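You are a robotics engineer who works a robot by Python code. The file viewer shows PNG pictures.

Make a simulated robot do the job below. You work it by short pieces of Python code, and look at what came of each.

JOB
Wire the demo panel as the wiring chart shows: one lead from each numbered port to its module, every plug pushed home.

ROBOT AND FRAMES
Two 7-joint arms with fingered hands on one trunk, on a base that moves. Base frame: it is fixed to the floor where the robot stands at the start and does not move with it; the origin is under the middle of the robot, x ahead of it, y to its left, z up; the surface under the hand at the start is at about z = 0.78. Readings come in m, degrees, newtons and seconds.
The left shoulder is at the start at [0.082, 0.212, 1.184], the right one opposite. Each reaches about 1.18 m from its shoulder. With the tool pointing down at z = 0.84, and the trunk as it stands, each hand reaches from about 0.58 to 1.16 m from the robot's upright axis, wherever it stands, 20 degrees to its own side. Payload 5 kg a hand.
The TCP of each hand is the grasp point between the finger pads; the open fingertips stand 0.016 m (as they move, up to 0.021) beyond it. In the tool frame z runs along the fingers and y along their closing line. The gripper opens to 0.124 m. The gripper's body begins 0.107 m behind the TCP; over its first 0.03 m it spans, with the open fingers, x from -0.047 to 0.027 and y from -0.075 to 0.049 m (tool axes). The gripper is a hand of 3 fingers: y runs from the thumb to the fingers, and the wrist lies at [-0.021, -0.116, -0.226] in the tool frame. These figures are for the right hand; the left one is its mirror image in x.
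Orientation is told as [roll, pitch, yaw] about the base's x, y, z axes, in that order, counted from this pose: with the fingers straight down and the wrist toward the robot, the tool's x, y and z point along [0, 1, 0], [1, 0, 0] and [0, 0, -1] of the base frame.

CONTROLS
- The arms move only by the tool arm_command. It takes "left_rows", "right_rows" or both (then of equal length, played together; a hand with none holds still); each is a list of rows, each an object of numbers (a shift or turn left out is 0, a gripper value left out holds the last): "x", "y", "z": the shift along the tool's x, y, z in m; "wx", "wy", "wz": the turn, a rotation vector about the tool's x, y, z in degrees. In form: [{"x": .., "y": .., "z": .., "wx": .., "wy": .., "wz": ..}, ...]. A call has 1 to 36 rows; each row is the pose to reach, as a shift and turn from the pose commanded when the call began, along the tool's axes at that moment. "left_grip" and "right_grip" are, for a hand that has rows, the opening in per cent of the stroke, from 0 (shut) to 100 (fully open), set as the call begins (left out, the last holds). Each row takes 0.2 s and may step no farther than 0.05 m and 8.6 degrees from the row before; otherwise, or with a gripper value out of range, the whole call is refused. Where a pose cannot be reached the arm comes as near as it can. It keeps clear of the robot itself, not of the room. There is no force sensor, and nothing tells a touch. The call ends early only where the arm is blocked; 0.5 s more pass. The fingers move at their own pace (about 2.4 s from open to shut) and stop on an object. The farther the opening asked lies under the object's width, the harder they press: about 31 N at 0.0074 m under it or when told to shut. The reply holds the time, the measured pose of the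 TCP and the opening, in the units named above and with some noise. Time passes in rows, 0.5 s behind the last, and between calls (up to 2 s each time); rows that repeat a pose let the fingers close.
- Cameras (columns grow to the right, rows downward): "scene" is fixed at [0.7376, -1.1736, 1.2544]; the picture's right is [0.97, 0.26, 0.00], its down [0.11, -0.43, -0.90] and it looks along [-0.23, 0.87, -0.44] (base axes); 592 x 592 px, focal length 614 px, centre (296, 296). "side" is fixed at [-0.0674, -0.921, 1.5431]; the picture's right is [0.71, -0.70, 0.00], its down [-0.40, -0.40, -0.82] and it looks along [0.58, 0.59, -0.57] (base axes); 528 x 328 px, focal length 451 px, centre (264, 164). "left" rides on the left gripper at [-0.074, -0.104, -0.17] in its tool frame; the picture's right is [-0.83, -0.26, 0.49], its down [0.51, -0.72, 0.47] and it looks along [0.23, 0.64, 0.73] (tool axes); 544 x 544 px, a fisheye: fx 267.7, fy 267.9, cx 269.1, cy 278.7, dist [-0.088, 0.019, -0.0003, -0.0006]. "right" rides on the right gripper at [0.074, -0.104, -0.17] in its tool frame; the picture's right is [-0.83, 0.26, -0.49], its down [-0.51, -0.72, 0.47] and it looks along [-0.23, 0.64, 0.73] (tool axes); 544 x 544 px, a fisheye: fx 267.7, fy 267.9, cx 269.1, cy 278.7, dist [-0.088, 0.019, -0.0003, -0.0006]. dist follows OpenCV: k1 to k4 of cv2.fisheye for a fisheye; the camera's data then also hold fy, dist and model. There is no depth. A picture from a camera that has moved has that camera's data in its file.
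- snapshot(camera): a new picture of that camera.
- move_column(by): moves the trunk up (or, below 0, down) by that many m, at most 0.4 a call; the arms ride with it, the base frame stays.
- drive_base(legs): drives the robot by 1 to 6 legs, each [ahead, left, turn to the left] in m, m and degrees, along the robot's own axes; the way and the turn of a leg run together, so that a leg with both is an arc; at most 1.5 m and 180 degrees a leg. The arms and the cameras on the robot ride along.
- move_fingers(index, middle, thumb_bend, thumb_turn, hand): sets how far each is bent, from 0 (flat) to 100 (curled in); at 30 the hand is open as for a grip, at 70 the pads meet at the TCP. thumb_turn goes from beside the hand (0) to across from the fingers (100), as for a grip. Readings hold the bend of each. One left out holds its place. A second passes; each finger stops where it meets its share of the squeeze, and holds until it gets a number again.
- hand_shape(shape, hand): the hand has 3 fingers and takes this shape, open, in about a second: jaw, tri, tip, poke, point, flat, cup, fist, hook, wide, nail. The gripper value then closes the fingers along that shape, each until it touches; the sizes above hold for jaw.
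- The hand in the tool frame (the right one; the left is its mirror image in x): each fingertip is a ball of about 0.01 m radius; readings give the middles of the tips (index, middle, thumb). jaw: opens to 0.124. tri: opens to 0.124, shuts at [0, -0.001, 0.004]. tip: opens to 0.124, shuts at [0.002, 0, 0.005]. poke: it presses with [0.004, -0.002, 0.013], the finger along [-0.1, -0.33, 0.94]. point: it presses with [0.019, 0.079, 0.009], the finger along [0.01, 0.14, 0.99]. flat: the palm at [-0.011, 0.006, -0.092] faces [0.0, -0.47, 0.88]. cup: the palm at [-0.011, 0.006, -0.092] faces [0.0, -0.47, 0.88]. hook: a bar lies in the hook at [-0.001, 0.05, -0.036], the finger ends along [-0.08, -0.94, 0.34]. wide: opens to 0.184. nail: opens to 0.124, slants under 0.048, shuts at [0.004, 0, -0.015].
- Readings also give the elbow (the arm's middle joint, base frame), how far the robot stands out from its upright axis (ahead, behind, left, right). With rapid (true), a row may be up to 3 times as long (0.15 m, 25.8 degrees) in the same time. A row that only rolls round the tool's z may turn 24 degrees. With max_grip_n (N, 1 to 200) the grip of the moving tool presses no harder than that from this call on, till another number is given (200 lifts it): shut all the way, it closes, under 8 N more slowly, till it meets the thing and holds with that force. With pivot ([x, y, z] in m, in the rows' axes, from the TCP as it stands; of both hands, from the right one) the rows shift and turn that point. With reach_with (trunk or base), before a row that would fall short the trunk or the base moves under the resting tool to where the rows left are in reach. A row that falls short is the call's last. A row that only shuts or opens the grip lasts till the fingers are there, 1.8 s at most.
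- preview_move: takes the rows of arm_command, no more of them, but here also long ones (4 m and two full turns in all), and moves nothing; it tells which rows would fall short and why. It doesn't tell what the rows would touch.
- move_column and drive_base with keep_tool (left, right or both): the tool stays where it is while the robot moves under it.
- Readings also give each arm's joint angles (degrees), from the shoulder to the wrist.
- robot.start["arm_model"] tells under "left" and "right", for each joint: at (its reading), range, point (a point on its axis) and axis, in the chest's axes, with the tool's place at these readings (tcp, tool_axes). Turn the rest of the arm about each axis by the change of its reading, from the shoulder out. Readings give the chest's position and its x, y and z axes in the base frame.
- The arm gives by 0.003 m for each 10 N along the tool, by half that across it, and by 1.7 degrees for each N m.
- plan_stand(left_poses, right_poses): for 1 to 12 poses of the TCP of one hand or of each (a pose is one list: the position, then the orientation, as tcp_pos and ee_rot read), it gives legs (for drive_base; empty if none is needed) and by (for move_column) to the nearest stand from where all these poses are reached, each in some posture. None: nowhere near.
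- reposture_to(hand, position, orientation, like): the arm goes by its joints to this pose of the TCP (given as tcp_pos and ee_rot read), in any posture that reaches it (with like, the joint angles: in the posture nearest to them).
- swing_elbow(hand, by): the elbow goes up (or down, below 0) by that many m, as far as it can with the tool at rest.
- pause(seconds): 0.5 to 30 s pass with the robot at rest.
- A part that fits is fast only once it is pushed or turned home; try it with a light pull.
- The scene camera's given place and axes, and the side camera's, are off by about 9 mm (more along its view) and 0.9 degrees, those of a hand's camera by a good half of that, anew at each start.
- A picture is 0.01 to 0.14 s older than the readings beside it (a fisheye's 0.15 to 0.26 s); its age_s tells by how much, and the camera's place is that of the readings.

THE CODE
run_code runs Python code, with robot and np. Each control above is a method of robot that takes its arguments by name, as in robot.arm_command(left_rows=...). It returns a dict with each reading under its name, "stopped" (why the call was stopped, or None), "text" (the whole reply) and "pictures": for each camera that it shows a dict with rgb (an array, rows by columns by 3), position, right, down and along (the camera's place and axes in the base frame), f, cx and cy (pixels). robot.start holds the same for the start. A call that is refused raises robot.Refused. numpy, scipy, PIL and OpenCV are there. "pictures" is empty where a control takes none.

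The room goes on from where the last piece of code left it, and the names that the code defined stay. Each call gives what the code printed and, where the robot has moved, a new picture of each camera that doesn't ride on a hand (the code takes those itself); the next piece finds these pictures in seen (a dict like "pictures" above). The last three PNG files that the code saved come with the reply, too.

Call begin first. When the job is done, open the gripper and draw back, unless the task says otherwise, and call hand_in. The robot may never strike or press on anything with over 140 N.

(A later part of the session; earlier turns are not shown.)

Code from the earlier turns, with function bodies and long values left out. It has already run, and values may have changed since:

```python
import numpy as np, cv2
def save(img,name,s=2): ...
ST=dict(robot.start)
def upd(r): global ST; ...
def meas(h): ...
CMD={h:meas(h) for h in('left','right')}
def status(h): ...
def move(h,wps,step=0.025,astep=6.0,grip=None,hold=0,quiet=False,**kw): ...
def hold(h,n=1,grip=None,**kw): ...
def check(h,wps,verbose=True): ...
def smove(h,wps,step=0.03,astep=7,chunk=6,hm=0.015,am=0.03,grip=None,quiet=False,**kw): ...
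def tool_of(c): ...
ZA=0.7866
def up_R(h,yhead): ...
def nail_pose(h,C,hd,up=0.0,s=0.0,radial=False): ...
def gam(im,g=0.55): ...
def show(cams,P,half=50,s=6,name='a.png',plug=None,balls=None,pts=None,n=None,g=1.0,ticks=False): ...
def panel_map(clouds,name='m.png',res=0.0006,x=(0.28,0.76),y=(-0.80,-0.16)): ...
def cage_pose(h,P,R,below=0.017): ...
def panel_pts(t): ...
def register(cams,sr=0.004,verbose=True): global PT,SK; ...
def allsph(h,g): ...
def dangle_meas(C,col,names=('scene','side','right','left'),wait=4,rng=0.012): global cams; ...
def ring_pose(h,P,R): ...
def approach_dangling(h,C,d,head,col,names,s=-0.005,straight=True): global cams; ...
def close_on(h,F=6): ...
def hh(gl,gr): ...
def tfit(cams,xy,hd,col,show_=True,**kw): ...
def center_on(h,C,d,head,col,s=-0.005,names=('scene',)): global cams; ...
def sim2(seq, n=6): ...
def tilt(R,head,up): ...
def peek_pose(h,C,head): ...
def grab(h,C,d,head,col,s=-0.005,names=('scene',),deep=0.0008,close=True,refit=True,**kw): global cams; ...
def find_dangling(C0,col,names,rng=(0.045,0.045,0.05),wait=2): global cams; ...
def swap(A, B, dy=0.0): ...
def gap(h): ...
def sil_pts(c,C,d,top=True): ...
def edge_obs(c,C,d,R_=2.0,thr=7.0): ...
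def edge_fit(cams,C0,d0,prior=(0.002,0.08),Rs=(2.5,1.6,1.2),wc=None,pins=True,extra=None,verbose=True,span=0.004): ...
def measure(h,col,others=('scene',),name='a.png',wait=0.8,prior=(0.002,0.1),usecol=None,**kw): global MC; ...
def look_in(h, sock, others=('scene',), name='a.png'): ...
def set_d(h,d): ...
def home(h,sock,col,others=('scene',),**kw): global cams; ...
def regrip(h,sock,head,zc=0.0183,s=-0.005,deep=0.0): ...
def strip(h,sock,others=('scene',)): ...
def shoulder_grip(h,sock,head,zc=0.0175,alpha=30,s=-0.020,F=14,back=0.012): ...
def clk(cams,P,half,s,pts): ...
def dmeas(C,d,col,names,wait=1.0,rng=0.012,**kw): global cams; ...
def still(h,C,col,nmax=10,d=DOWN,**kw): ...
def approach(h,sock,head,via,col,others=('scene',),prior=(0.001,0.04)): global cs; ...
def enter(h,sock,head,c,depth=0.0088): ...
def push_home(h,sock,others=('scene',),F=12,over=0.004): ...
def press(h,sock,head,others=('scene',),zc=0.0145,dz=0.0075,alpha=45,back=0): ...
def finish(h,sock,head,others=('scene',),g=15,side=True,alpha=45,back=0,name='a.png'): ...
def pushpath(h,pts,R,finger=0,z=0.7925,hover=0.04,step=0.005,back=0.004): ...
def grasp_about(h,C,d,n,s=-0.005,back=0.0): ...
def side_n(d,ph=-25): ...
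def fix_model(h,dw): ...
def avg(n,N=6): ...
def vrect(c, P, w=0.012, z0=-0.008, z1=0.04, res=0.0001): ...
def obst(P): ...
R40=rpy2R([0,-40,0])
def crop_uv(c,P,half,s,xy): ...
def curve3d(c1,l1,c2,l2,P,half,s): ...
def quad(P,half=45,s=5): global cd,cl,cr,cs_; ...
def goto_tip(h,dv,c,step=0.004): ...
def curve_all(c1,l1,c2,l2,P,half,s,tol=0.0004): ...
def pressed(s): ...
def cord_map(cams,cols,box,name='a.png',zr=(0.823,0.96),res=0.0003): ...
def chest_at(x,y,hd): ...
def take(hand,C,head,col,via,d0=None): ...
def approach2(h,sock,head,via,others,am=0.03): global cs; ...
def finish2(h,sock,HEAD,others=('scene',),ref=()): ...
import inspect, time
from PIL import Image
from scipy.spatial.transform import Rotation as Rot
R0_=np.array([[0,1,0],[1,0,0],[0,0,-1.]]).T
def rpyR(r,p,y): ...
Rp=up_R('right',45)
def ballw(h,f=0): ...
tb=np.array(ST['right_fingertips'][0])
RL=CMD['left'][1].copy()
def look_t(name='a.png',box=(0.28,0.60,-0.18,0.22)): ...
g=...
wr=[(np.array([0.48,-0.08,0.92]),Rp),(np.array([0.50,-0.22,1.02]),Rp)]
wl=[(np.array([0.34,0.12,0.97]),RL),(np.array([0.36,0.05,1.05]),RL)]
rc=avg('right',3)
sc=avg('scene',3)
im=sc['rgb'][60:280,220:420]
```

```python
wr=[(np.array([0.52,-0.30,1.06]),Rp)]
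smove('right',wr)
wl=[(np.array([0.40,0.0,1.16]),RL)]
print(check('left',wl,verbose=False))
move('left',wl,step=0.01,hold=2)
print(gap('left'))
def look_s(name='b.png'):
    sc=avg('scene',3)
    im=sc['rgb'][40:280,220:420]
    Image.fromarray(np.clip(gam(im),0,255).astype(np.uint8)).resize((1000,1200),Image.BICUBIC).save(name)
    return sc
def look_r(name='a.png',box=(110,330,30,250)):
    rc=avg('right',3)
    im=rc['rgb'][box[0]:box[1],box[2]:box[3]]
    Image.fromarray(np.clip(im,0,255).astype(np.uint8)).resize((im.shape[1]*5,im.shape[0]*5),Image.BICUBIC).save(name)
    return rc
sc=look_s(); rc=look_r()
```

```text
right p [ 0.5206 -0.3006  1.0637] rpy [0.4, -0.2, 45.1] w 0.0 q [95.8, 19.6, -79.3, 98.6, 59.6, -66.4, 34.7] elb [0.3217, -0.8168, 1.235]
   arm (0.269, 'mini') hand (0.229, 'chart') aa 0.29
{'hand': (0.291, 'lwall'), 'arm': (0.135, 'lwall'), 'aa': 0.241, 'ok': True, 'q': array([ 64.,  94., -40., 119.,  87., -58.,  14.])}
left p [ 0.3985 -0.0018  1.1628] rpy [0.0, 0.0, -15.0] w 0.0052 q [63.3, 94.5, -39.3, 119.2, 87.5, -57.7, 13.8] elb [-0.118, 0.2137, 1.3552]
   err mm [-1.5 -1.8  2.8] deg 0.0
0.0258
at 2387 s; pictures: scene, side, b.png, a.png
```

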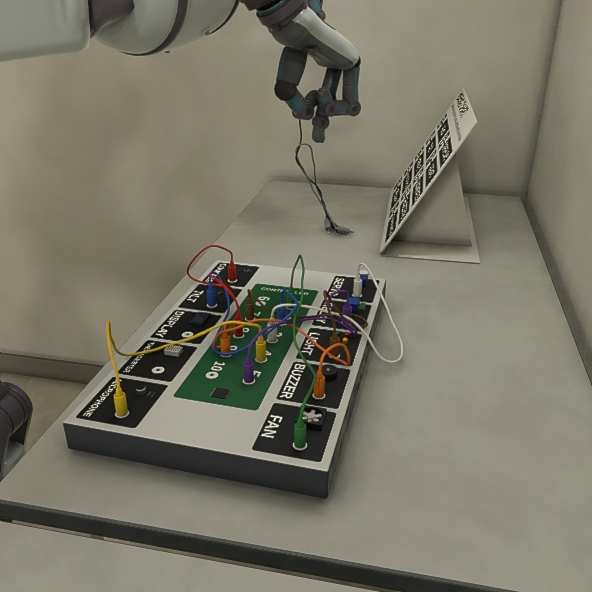

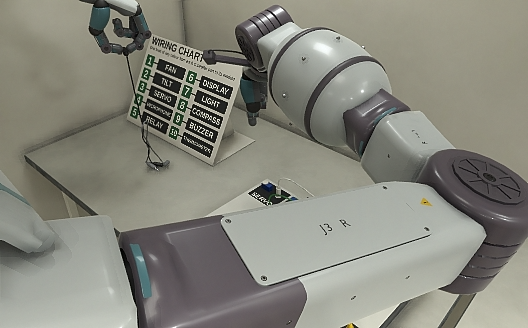

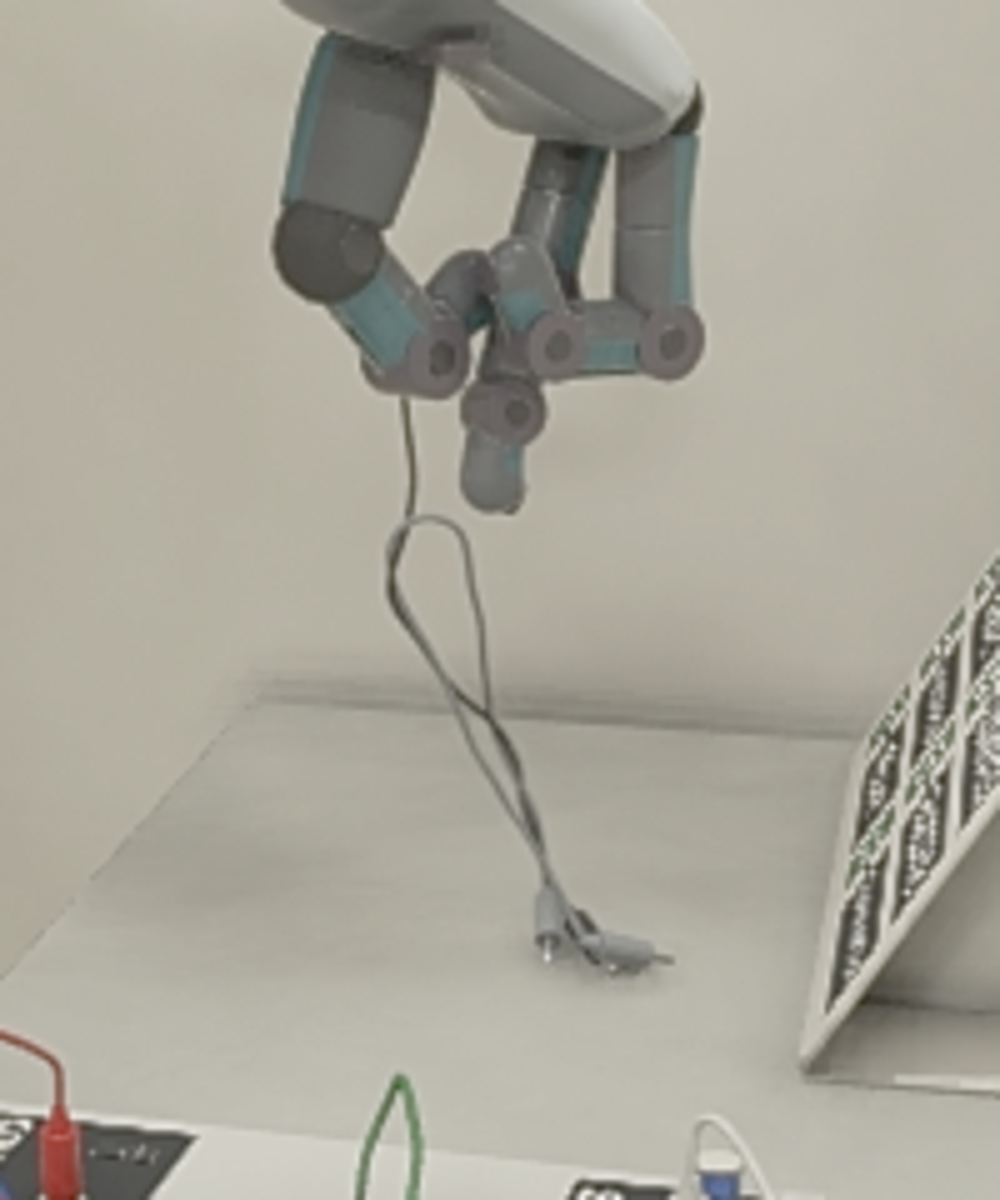

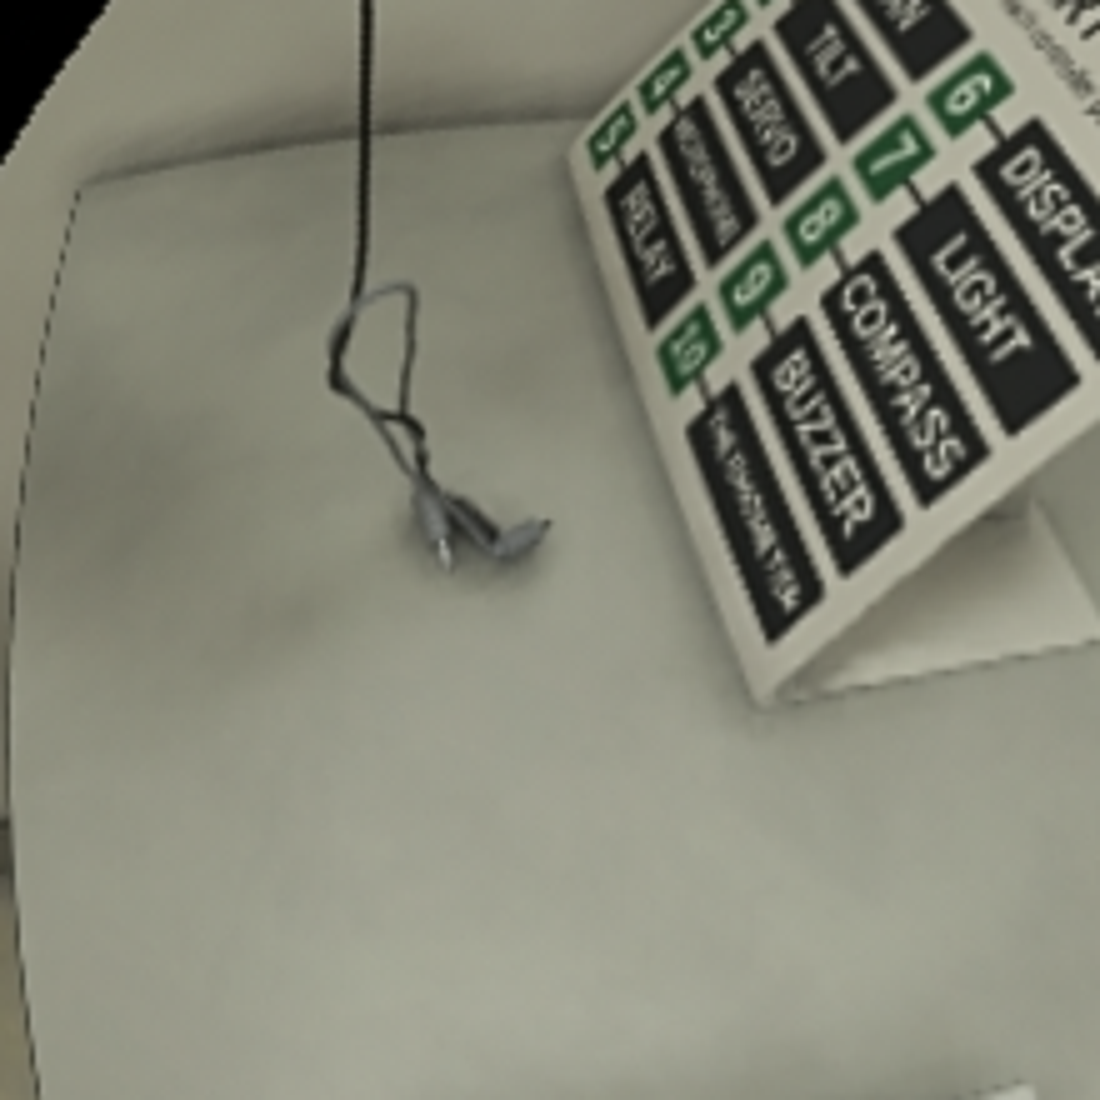

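```python
wl=[(np.array([0.43,0.0,1.20]),RL)]
print(check('left',wl,verbose=False))
move('left',wl,step=0.004,hold=5)
print(gap('left'))
sc=look_s(); rc=look_r()
```

```text
{'hand': (0.316, 'chart'), 'arm': (0.136, 'lwall'), 'aa': 0.24, 'ok': True, 'q': array([ 67.,  87., -34., 114.,  86., -68.,  13.])}
left p [ 0.4285 -0.0027  1.2011] rpy [0.0, 0.0, -15.0] w 0.005 q [66.8, 87.2, -34.4, 114.6, 86.5, -67.7, 12.9] elb [-0.0717, 0.2122, 1.3185]
   err mm [-1.5 -2.7  1.1] deg 0.0
0.0258
at 2392 s; pictures: scene, side, b.png, a.png
```

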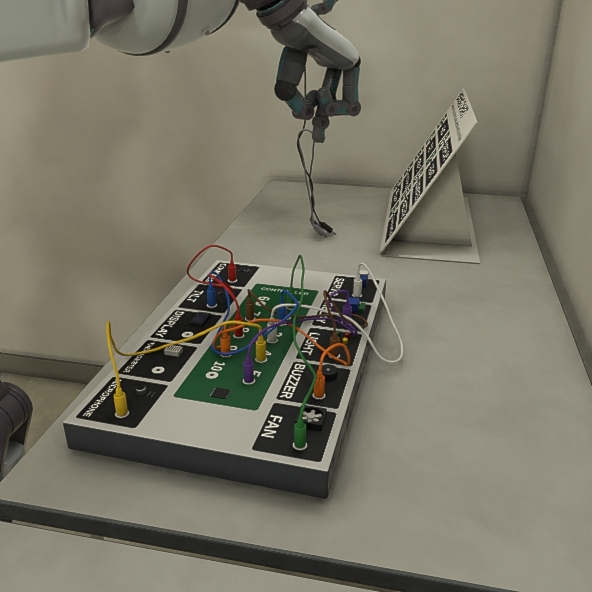

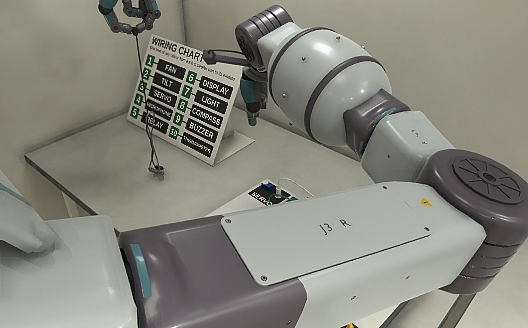

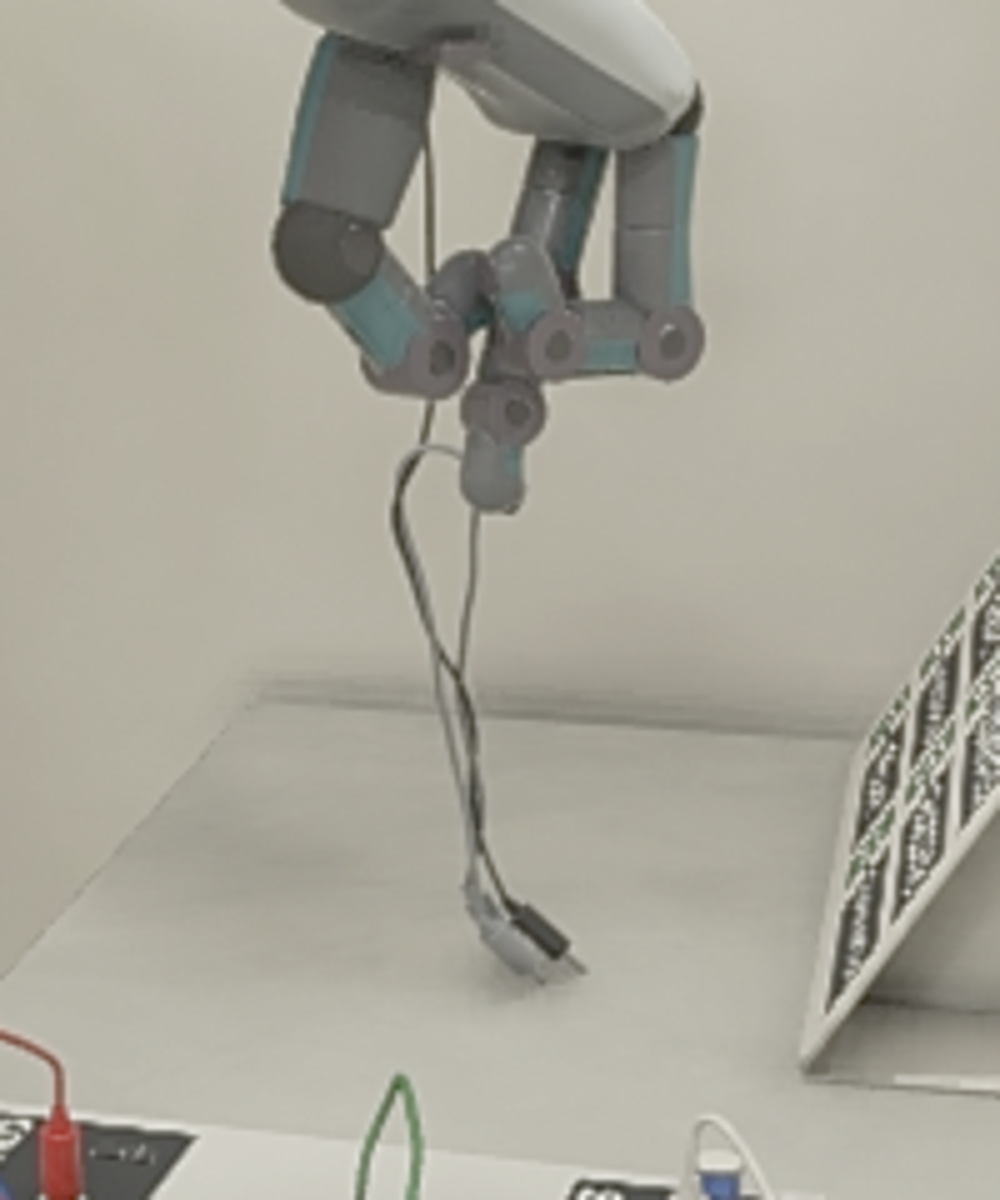

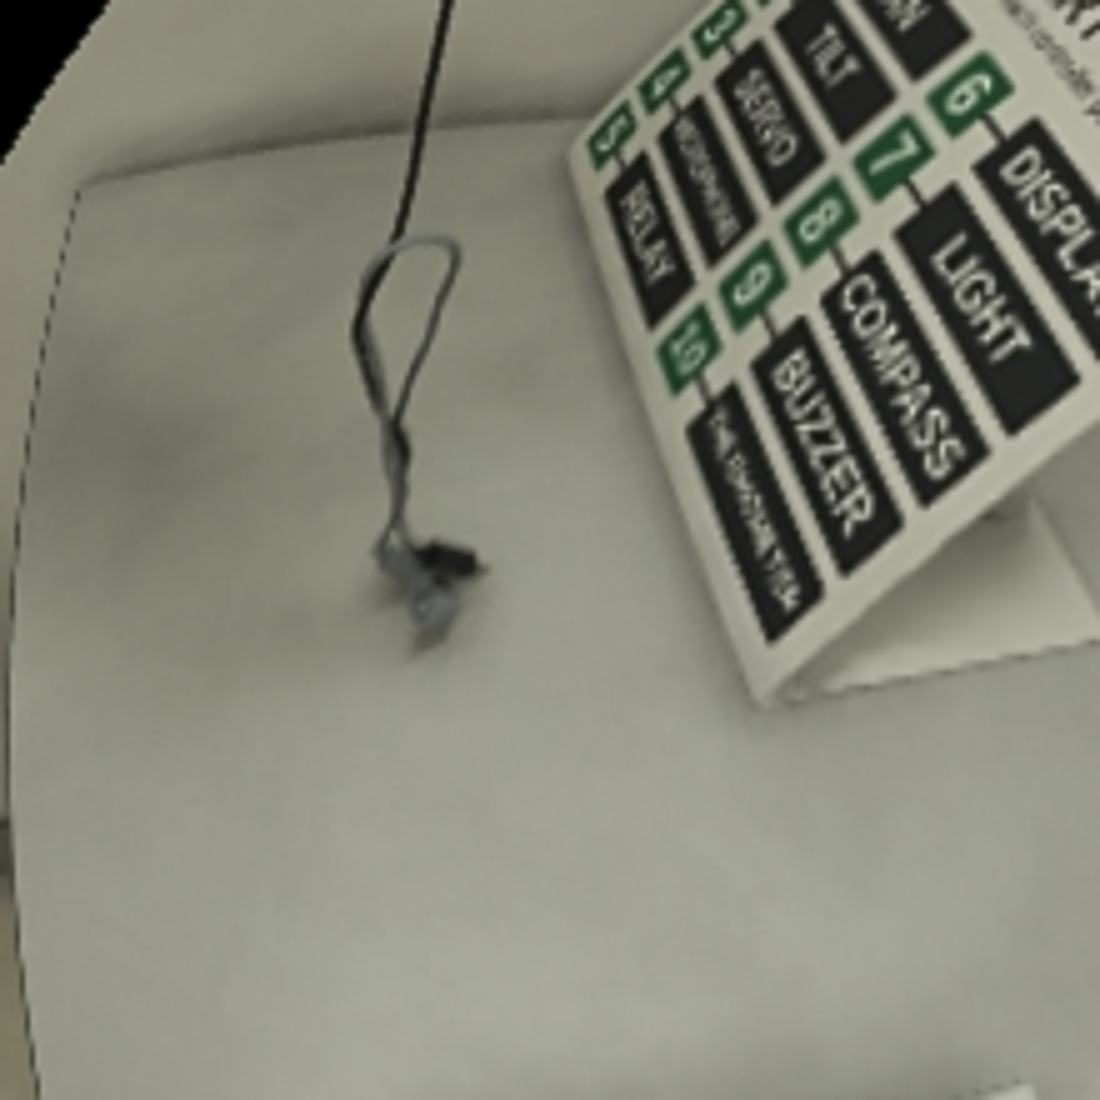

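```python
wl=[(np.array([0.43,-0.02,1.24]),RL)]
print(check('left',wl,verbose=False))
move('left',wl,step=0.004,hold=8)
print(gap('left'))
sc=look_s(); rc=look_r()
```

```text
{'hand': (0.327, 'chart'), 'arm': (0.141, 'lwall'), 'aa': 0.239, 'ok': True, 'q': array([ 71.,  83., -32., 114.,  86., -75.,  15.])}
left p [ 0.4296 -0.0219  1.2418] rpy [0.0, 0.0, -15.0] w 0.005 q [74.2, 83.6, -35.4, 114.6, 86.1, -74.9, 15.1] elb [-0.0462, 0.2104, 1.3076]
   err mm [-0.4 -1.9  1.8] deg 0.0
0.025500000000000002
at 2399 s; pictures: scene, side, b.png, a.png
```

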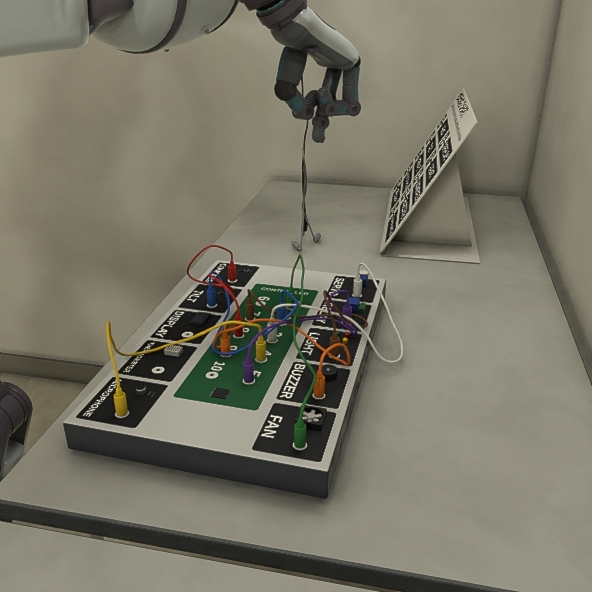

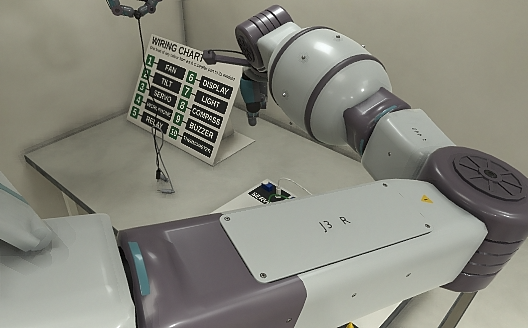

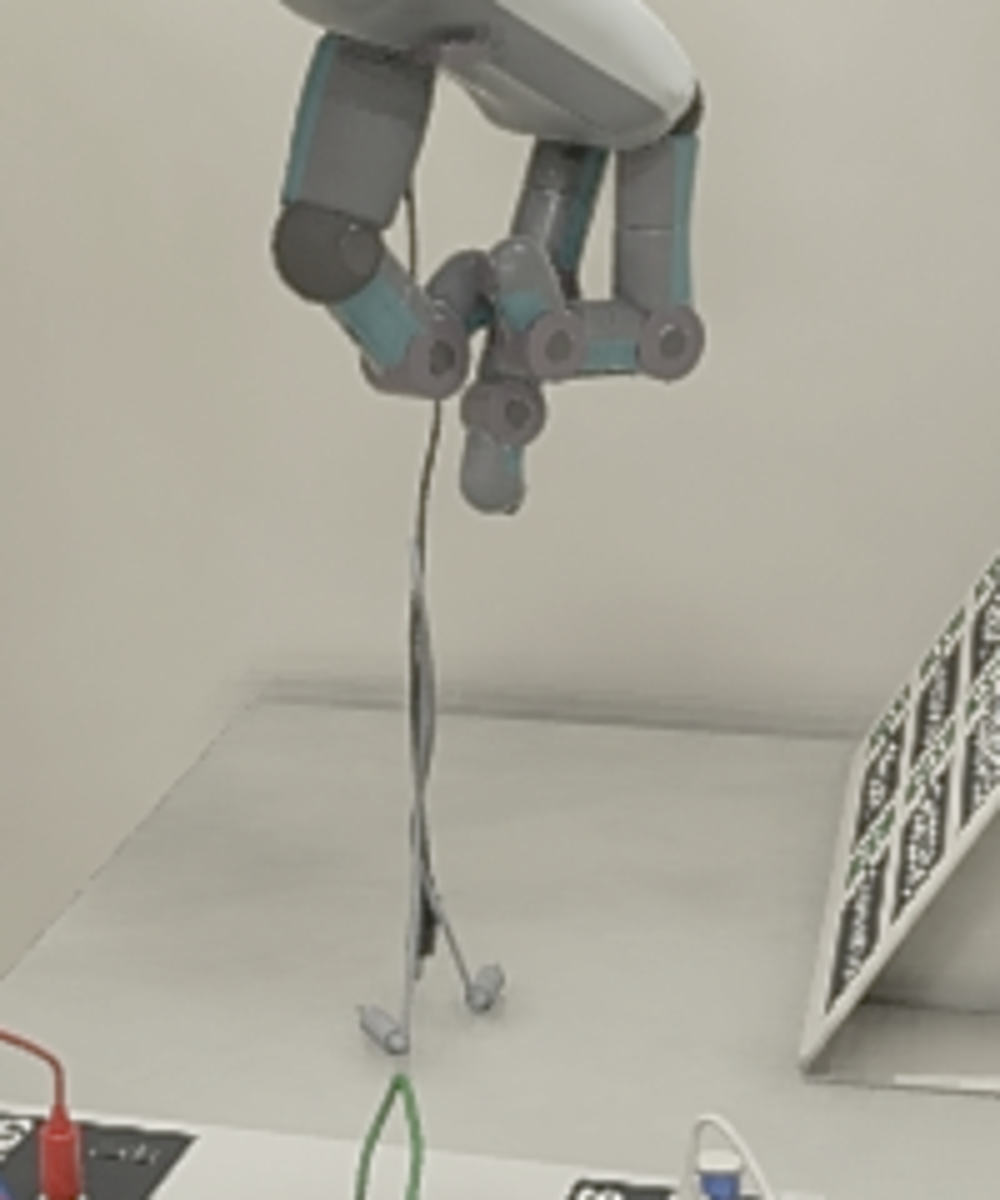

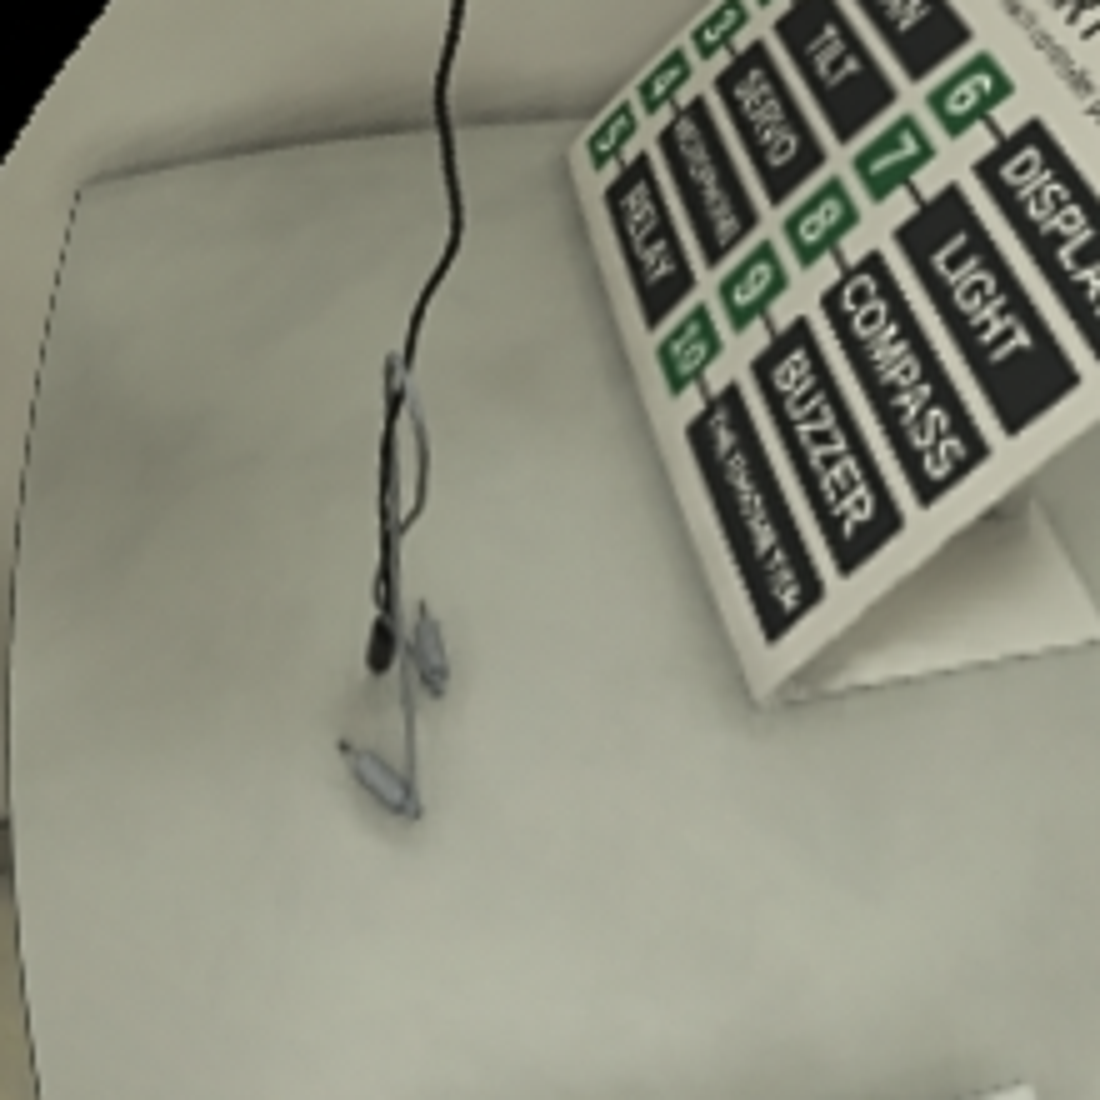

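```python
print(R40, Rot.from_matrix(R40@R0_.T).as_euler('xyz',degrees=True))
from scipy.spatial.transform import Slerp
def mixR(Ra,Rb,t): return Slerp([0,1],Rot.from_matrix(np.array([Ra,Rb])))(t).as_matrix()
wl=[(np.array([0.43,-0.02,1.30]),mixR(RL,R40,0.35))]
print(check('left',wl,verbose=False))
print(check('left',wl+[(np.array([0.43,-0.02,1.36]),mixR(RL,R40,0.7)),(np.array([0.43,-0.02,1.44]),R40)],verbose=False))
```

```text
[[ 0.      0.766   0.6428]
 [ 1.      0.      0.    ]
 [ 0.      0.6428 -0.766 ]] [  0. -40.   0.]
{'hand': (0.354, 'lwall'), 'arm': (0.135, 'lwall'), 'aa': 0.256, 'ok': True, 'q': array([ 73.,  91., -34., 121.,  82., -61.,  24.])}
{'hand': (0.354, 'lwall'), 'arm': (0.134, 'lwall'), 'aa': 0.256, 'ok': True, 'q': array([ 78.,  99., -32., 128.,  62., -48.,  48.])}
at 2399 s; pictures: none, as the robot has not moved
```

```python
move('left',wl,step=0.004,astep=1.5,hold=6)
print(gap('left'))
sc=look_s(); rc=look_r()
```

```text
left p [ 0.4292 -0.0217  1.3016] rpy [1.1, -13.6, -10.4] w 0.0049 q [73.5, 91.2, -33.4, 120.5, 82.3, -61.8, 23.4] elb [-0.1001, 0.2139, 1.3434]
   err mm [-0.8 -1.7  1.6] deg 0.53
0.0247
at 2405 s; pictures: scene, side, b.png, a.png
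```

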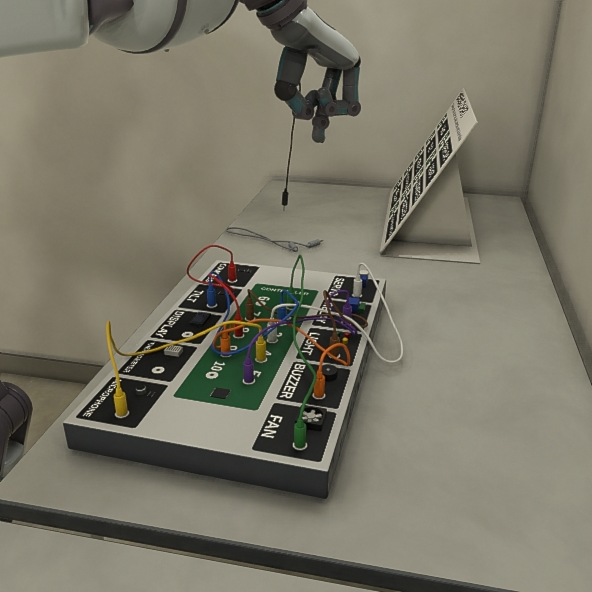

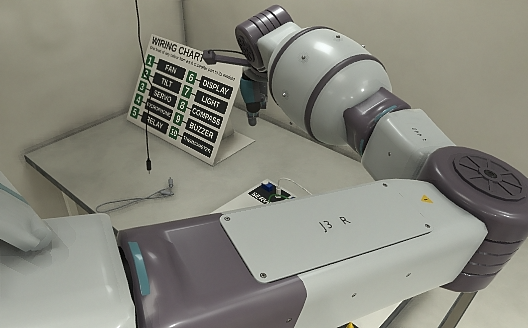

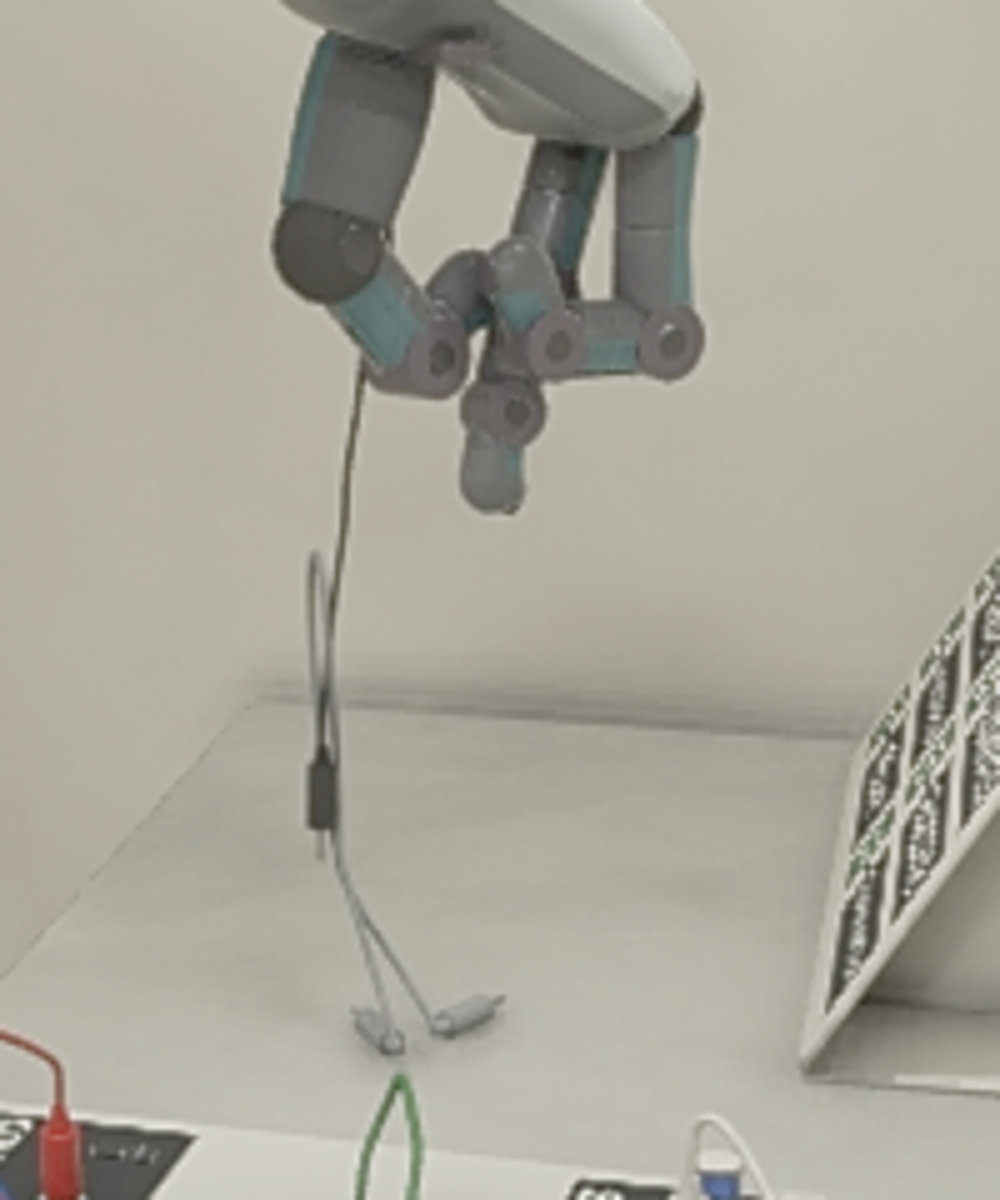

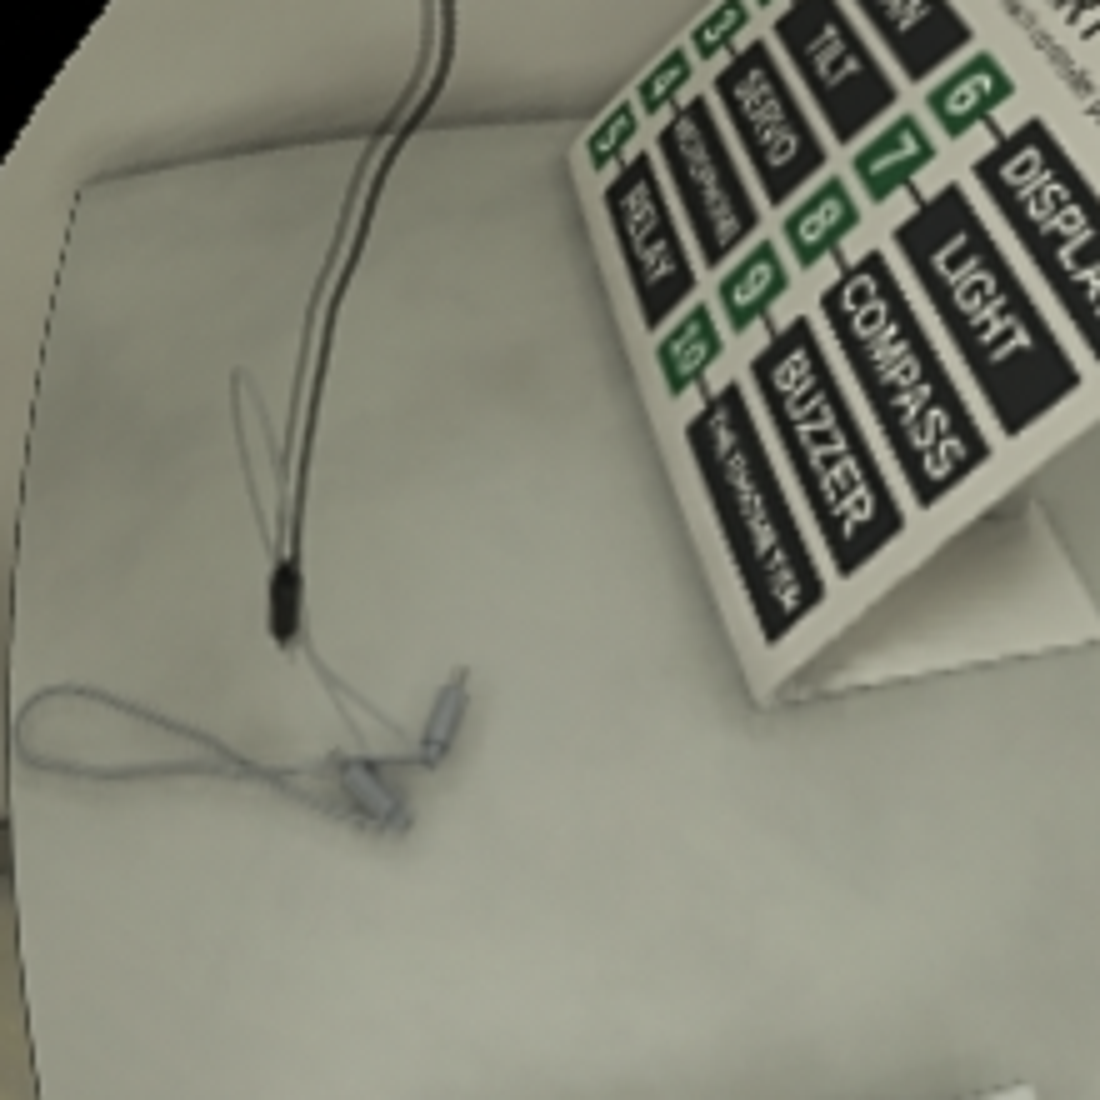

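```python
lc=avg('left',3)
p,R=meas('left')
show([lc],p+R@np.array([-0.004,0,-0.015]),half=60,s=7,name='a.png')
print(ST['left_fingertips'],gap('left'))
Rpark=np.array([[-0.6794,0.2013,0.7056],[0.2053,0.9754,-0.0806],[-0.7044,0.0901,-0.704]])
Rpark=Rot.from_matrix(Rpark).as_matrix()
wr=[(np.array([0.50,-0.45,1.08]),rpyR(-15,-5,50)),(np.array([0.50,-0.60,1.08]),rpyR(-30,-5,65)),(np.array([0.50,-0.72,1.05]),Rpark)]
print(check('right',wr,verbose=False))
smove('right',wr)
upd(robot.hand_shape(shape='tip',hand='right'))
status('right')
```

```text
[[-0.006, 0.0106, -0.0142], [0.0125, -0.0032, -0.0693], [-0.0029, -0.0141, -0.0161]] 0.0247
{'hand': (0.218, 'panel'), 'arm': (0.134, 'mini'), 'aa': 0.294, 'ok': True, 'q': array([ 95.,  73., -91., 124.,  51., -25., -22.])}
right p [ 0.4987 -0.7213  1.0509] rpy [-44.8, -5.5, 78.0] w 0.0 q [94.4, 73.6, -89.7, 124.2, 51.4, -25.5, -21.7] elb [0.0284, -1.1376, 1.2855]
   arm (0.134, 'mini') hand (0.219, 'panel') aa 0.47
right p [ 0.4987 -0.7216  1.0512] rpy [-44.8, -5.5, 78.0] w 0.1145 q [94.4, 73.6, -89.7, 124.2, 51.4, -25.6, -21.6] elb [0.0284, -1.1376, 1.2855]
at 2412 s; pictures: scene, side, a.png
```

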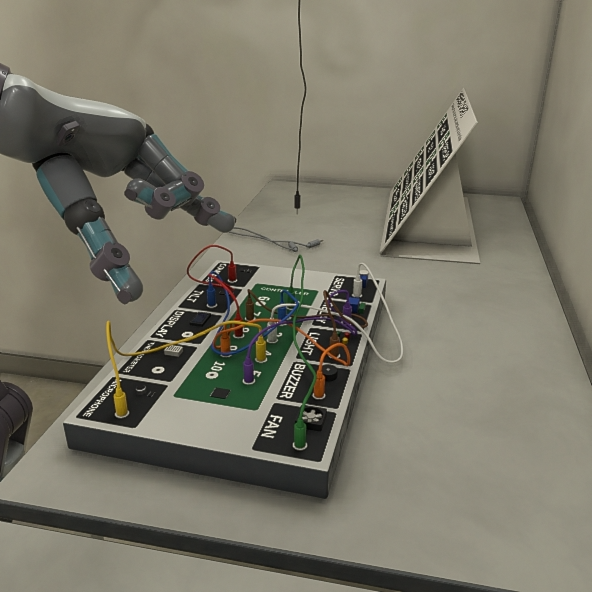

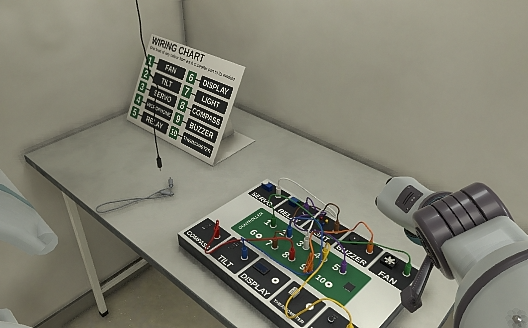

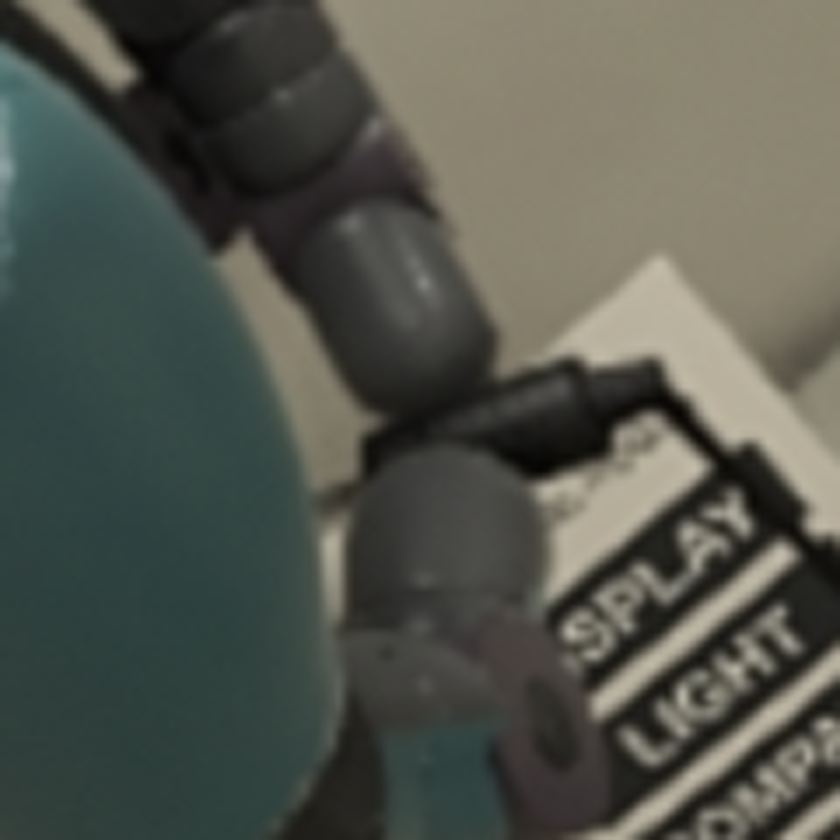

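```python
print(ST['left_fingertips'],gap('left'))
lc=avg('left',2)
p,R=meas('left')
pc,Rc=tool_of(lc)
tips=[pc+Rc@np.array(t) for t in ST['left_fingertips']]
C0=(tips[0]+tips[2])/2+Rc@np.array([-0.004,0,0]); d0=Rc@np.array([1.,0,0])
try:
    res=edge_fit([lc],C0,d0,prior=(0.004,0.3))
    print(res[:2] if isinstance(res,tuple) else res)
    C1,d1=res[0],res[1]
    print('in tool',Rc.T@(C1-pc),Rc.T@d1)
    show([lc],C1,half=50,s=8,name='a.png',plug=(C1,d1),pts=tips)
except Exception as e:
    print('ERR',e)
hold('left',1); print(ST['left_fingertips'],gap('left'))
```

```text
[[-0.006, 0.0106, -0.0142], [0.0125, -0.0032, -0.0693], [-0.0029, -0.0141, -0.0161]] 0.0247
edges [('le', 6, 1)] pins [('le', np.float64(0.0))] moved [-2.2  0.3 -2. ] tip [-0.1 -0.3  0.7]
(array([ 0.4212, -0.0289,  1.3123]), array([0.25  , 0.9609, 0.1193]))
in tool [-0.0086 -0.0043 -0.0137] [ 0.9917  0.1005 -0.0806]
[[-0.006, 0.0106, -0.0142], [0.0125, -0.0032, -0.0693], [-0.0029, -0.0141, -0.0161]] 0.0247
at 2412 s; pictures: scene, side, a.png
```

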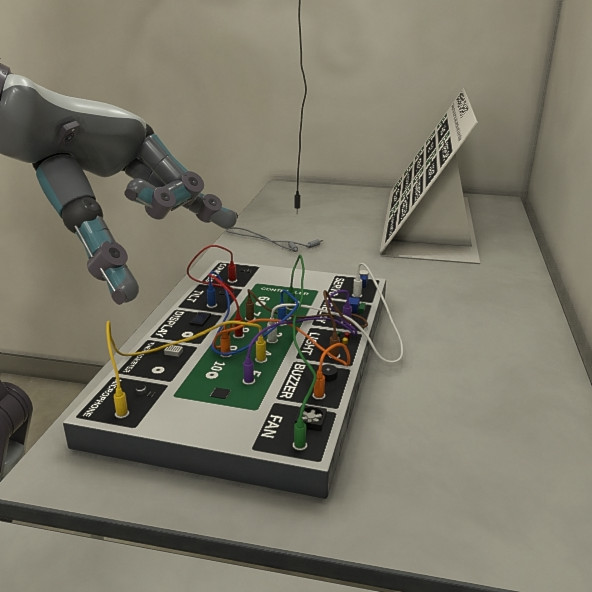

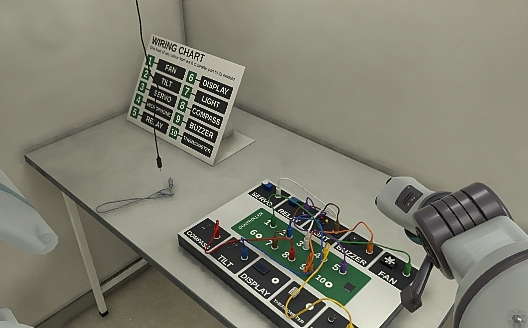

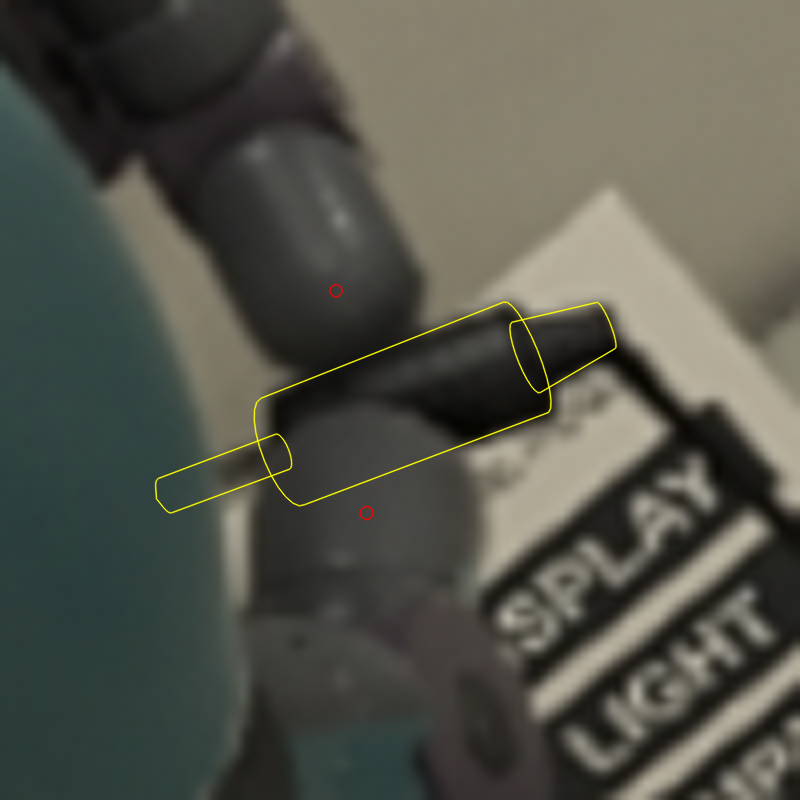

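```python
wl=[(np.array([0.43,-0.02,1.37]),mixR(RL,R40,0.7)),(np.array([0.45,-0.05,1.45]),R40),(np.array([0.60,-0.22,1.45]),R40),(np.array([0.68,-0.42,1.42]),R40)]
print(check('left',wl,verbose=False))
move('left',wl[:2],step=0.012,astep=3)
print(gap('left'))
if gap('left')>0.023:
    move('left',wl[2:],step=0.015,astep=3,hold=2)
print(gap('left'))
status('left')
```

```text
{'hand': (0.216, 'wall'), 'arm': (0.135, 'lwall'), 'aa': 0.357, 'ok': True, 'q': array([ 97.,  28., -51., 104.,  19., -84.,  52.])}
left p [ 0.4507 -0.0526  1.4502] rpy [0.0, -39.9, 0.1] w 0.0049 q [78.3, 88.3, -26.3, 127.2, 58.9, -58.6, 46.6] elb [-0.0827, 0.2131, 1.3356]
   err mm [ 0.7 -2.6  0.2] deg 0.14
0.025099999999999997
left p [ 0.6782 -0.4217  1.4209] rpy [0.0, -39.9, 0.1] w 0.005 q [97.8, 28.4, -51.4, 104.2, 19.4, -83.8, 52.1] elb [0.3054, -0.0633, 1.2679]
   err mm [-1.8 -1.7  0.9] deg 0.14
0.025099999999999997
left p [ 0.6782 -0.4217  1.4209] rpy [0.0, -39.9, 0.1] w 0.005 q [97.8, 28.4, -51.4, 104.2, 19.4, -83.8, 52.1] elb [0.3054, -0.0633, 1.2679]
at 2423 s; pictures: scene, side
```

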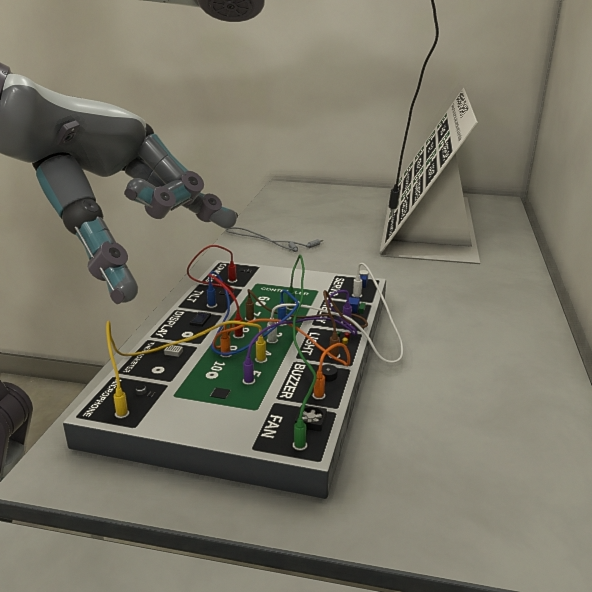

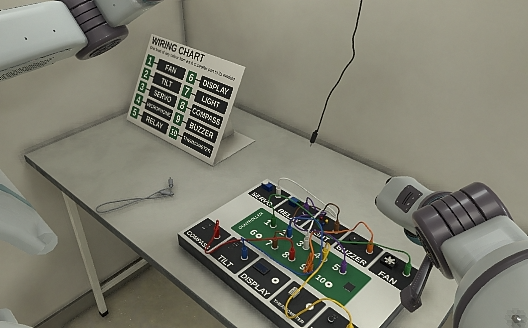

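```python
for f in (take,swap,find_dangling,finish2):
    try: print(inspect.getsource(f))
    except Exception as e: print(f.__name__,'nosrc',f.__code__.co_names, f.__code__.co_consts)
C,sc_=find_dangling(np.array([0.668,-0.445,0.985]),'black',('scene','side','right'),wait=4)
print(C,sc_ if np.isscalar(sc_) else type(sc_))
```

```text
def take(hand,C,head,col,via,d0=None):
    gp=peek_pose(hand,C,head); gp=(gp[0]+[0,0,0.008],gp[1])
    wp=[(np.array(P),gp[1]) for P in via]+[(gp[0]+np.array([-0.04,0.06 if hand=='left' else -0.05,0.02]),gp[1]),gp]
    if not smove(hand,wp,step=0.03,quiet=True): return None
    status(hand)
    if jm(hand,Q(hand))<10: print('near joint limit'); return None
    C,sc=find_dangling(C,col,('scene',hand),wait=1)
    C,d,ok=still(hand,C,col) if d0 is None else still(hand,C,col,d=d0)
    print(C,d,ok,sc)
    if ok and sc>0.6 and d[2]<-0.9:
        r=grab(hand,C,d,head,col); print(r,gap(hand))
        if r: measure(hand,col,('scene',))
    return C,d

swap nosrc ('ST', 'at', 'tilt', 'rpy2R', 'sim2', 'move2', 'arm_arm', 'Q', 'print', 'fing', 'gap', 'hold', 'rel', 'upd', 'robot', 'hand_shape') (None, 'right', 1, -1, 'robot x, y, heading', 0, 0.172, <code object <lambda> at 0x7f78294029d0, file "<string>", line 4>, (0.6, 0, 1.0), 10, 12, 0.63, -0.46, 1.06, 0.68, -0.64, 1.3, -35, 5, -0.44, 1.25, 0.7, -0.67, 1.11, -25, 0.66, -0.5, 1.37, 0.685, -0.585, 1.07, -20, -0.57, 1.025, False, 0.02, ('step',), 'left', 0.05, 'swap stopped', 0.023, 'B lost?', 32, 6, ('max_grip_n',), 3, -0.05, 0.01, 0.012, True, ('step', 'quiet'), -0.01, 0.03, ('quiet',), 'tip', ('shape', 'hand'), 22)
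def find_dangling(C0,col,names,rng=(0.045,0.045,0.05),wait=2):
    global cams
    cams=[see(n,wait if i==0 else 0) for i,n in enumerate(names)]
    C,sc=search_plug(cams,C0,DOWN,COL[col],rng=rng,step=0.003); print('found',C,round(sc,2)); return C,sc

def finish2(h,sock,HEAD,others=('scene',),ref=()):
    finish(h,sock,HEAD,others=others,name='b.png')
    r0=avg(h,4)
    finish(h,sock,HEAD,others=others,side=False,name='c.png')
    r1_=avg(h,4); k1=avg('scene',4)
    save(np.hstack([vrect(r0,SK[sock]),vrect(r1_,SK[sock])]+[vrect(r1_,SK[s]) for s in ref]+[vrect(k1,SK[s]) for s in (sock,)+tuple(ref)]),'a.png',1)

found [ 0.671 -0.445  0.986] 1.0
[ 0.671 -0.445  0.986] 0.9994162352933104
at 2429 s; pictures: scene, side
```

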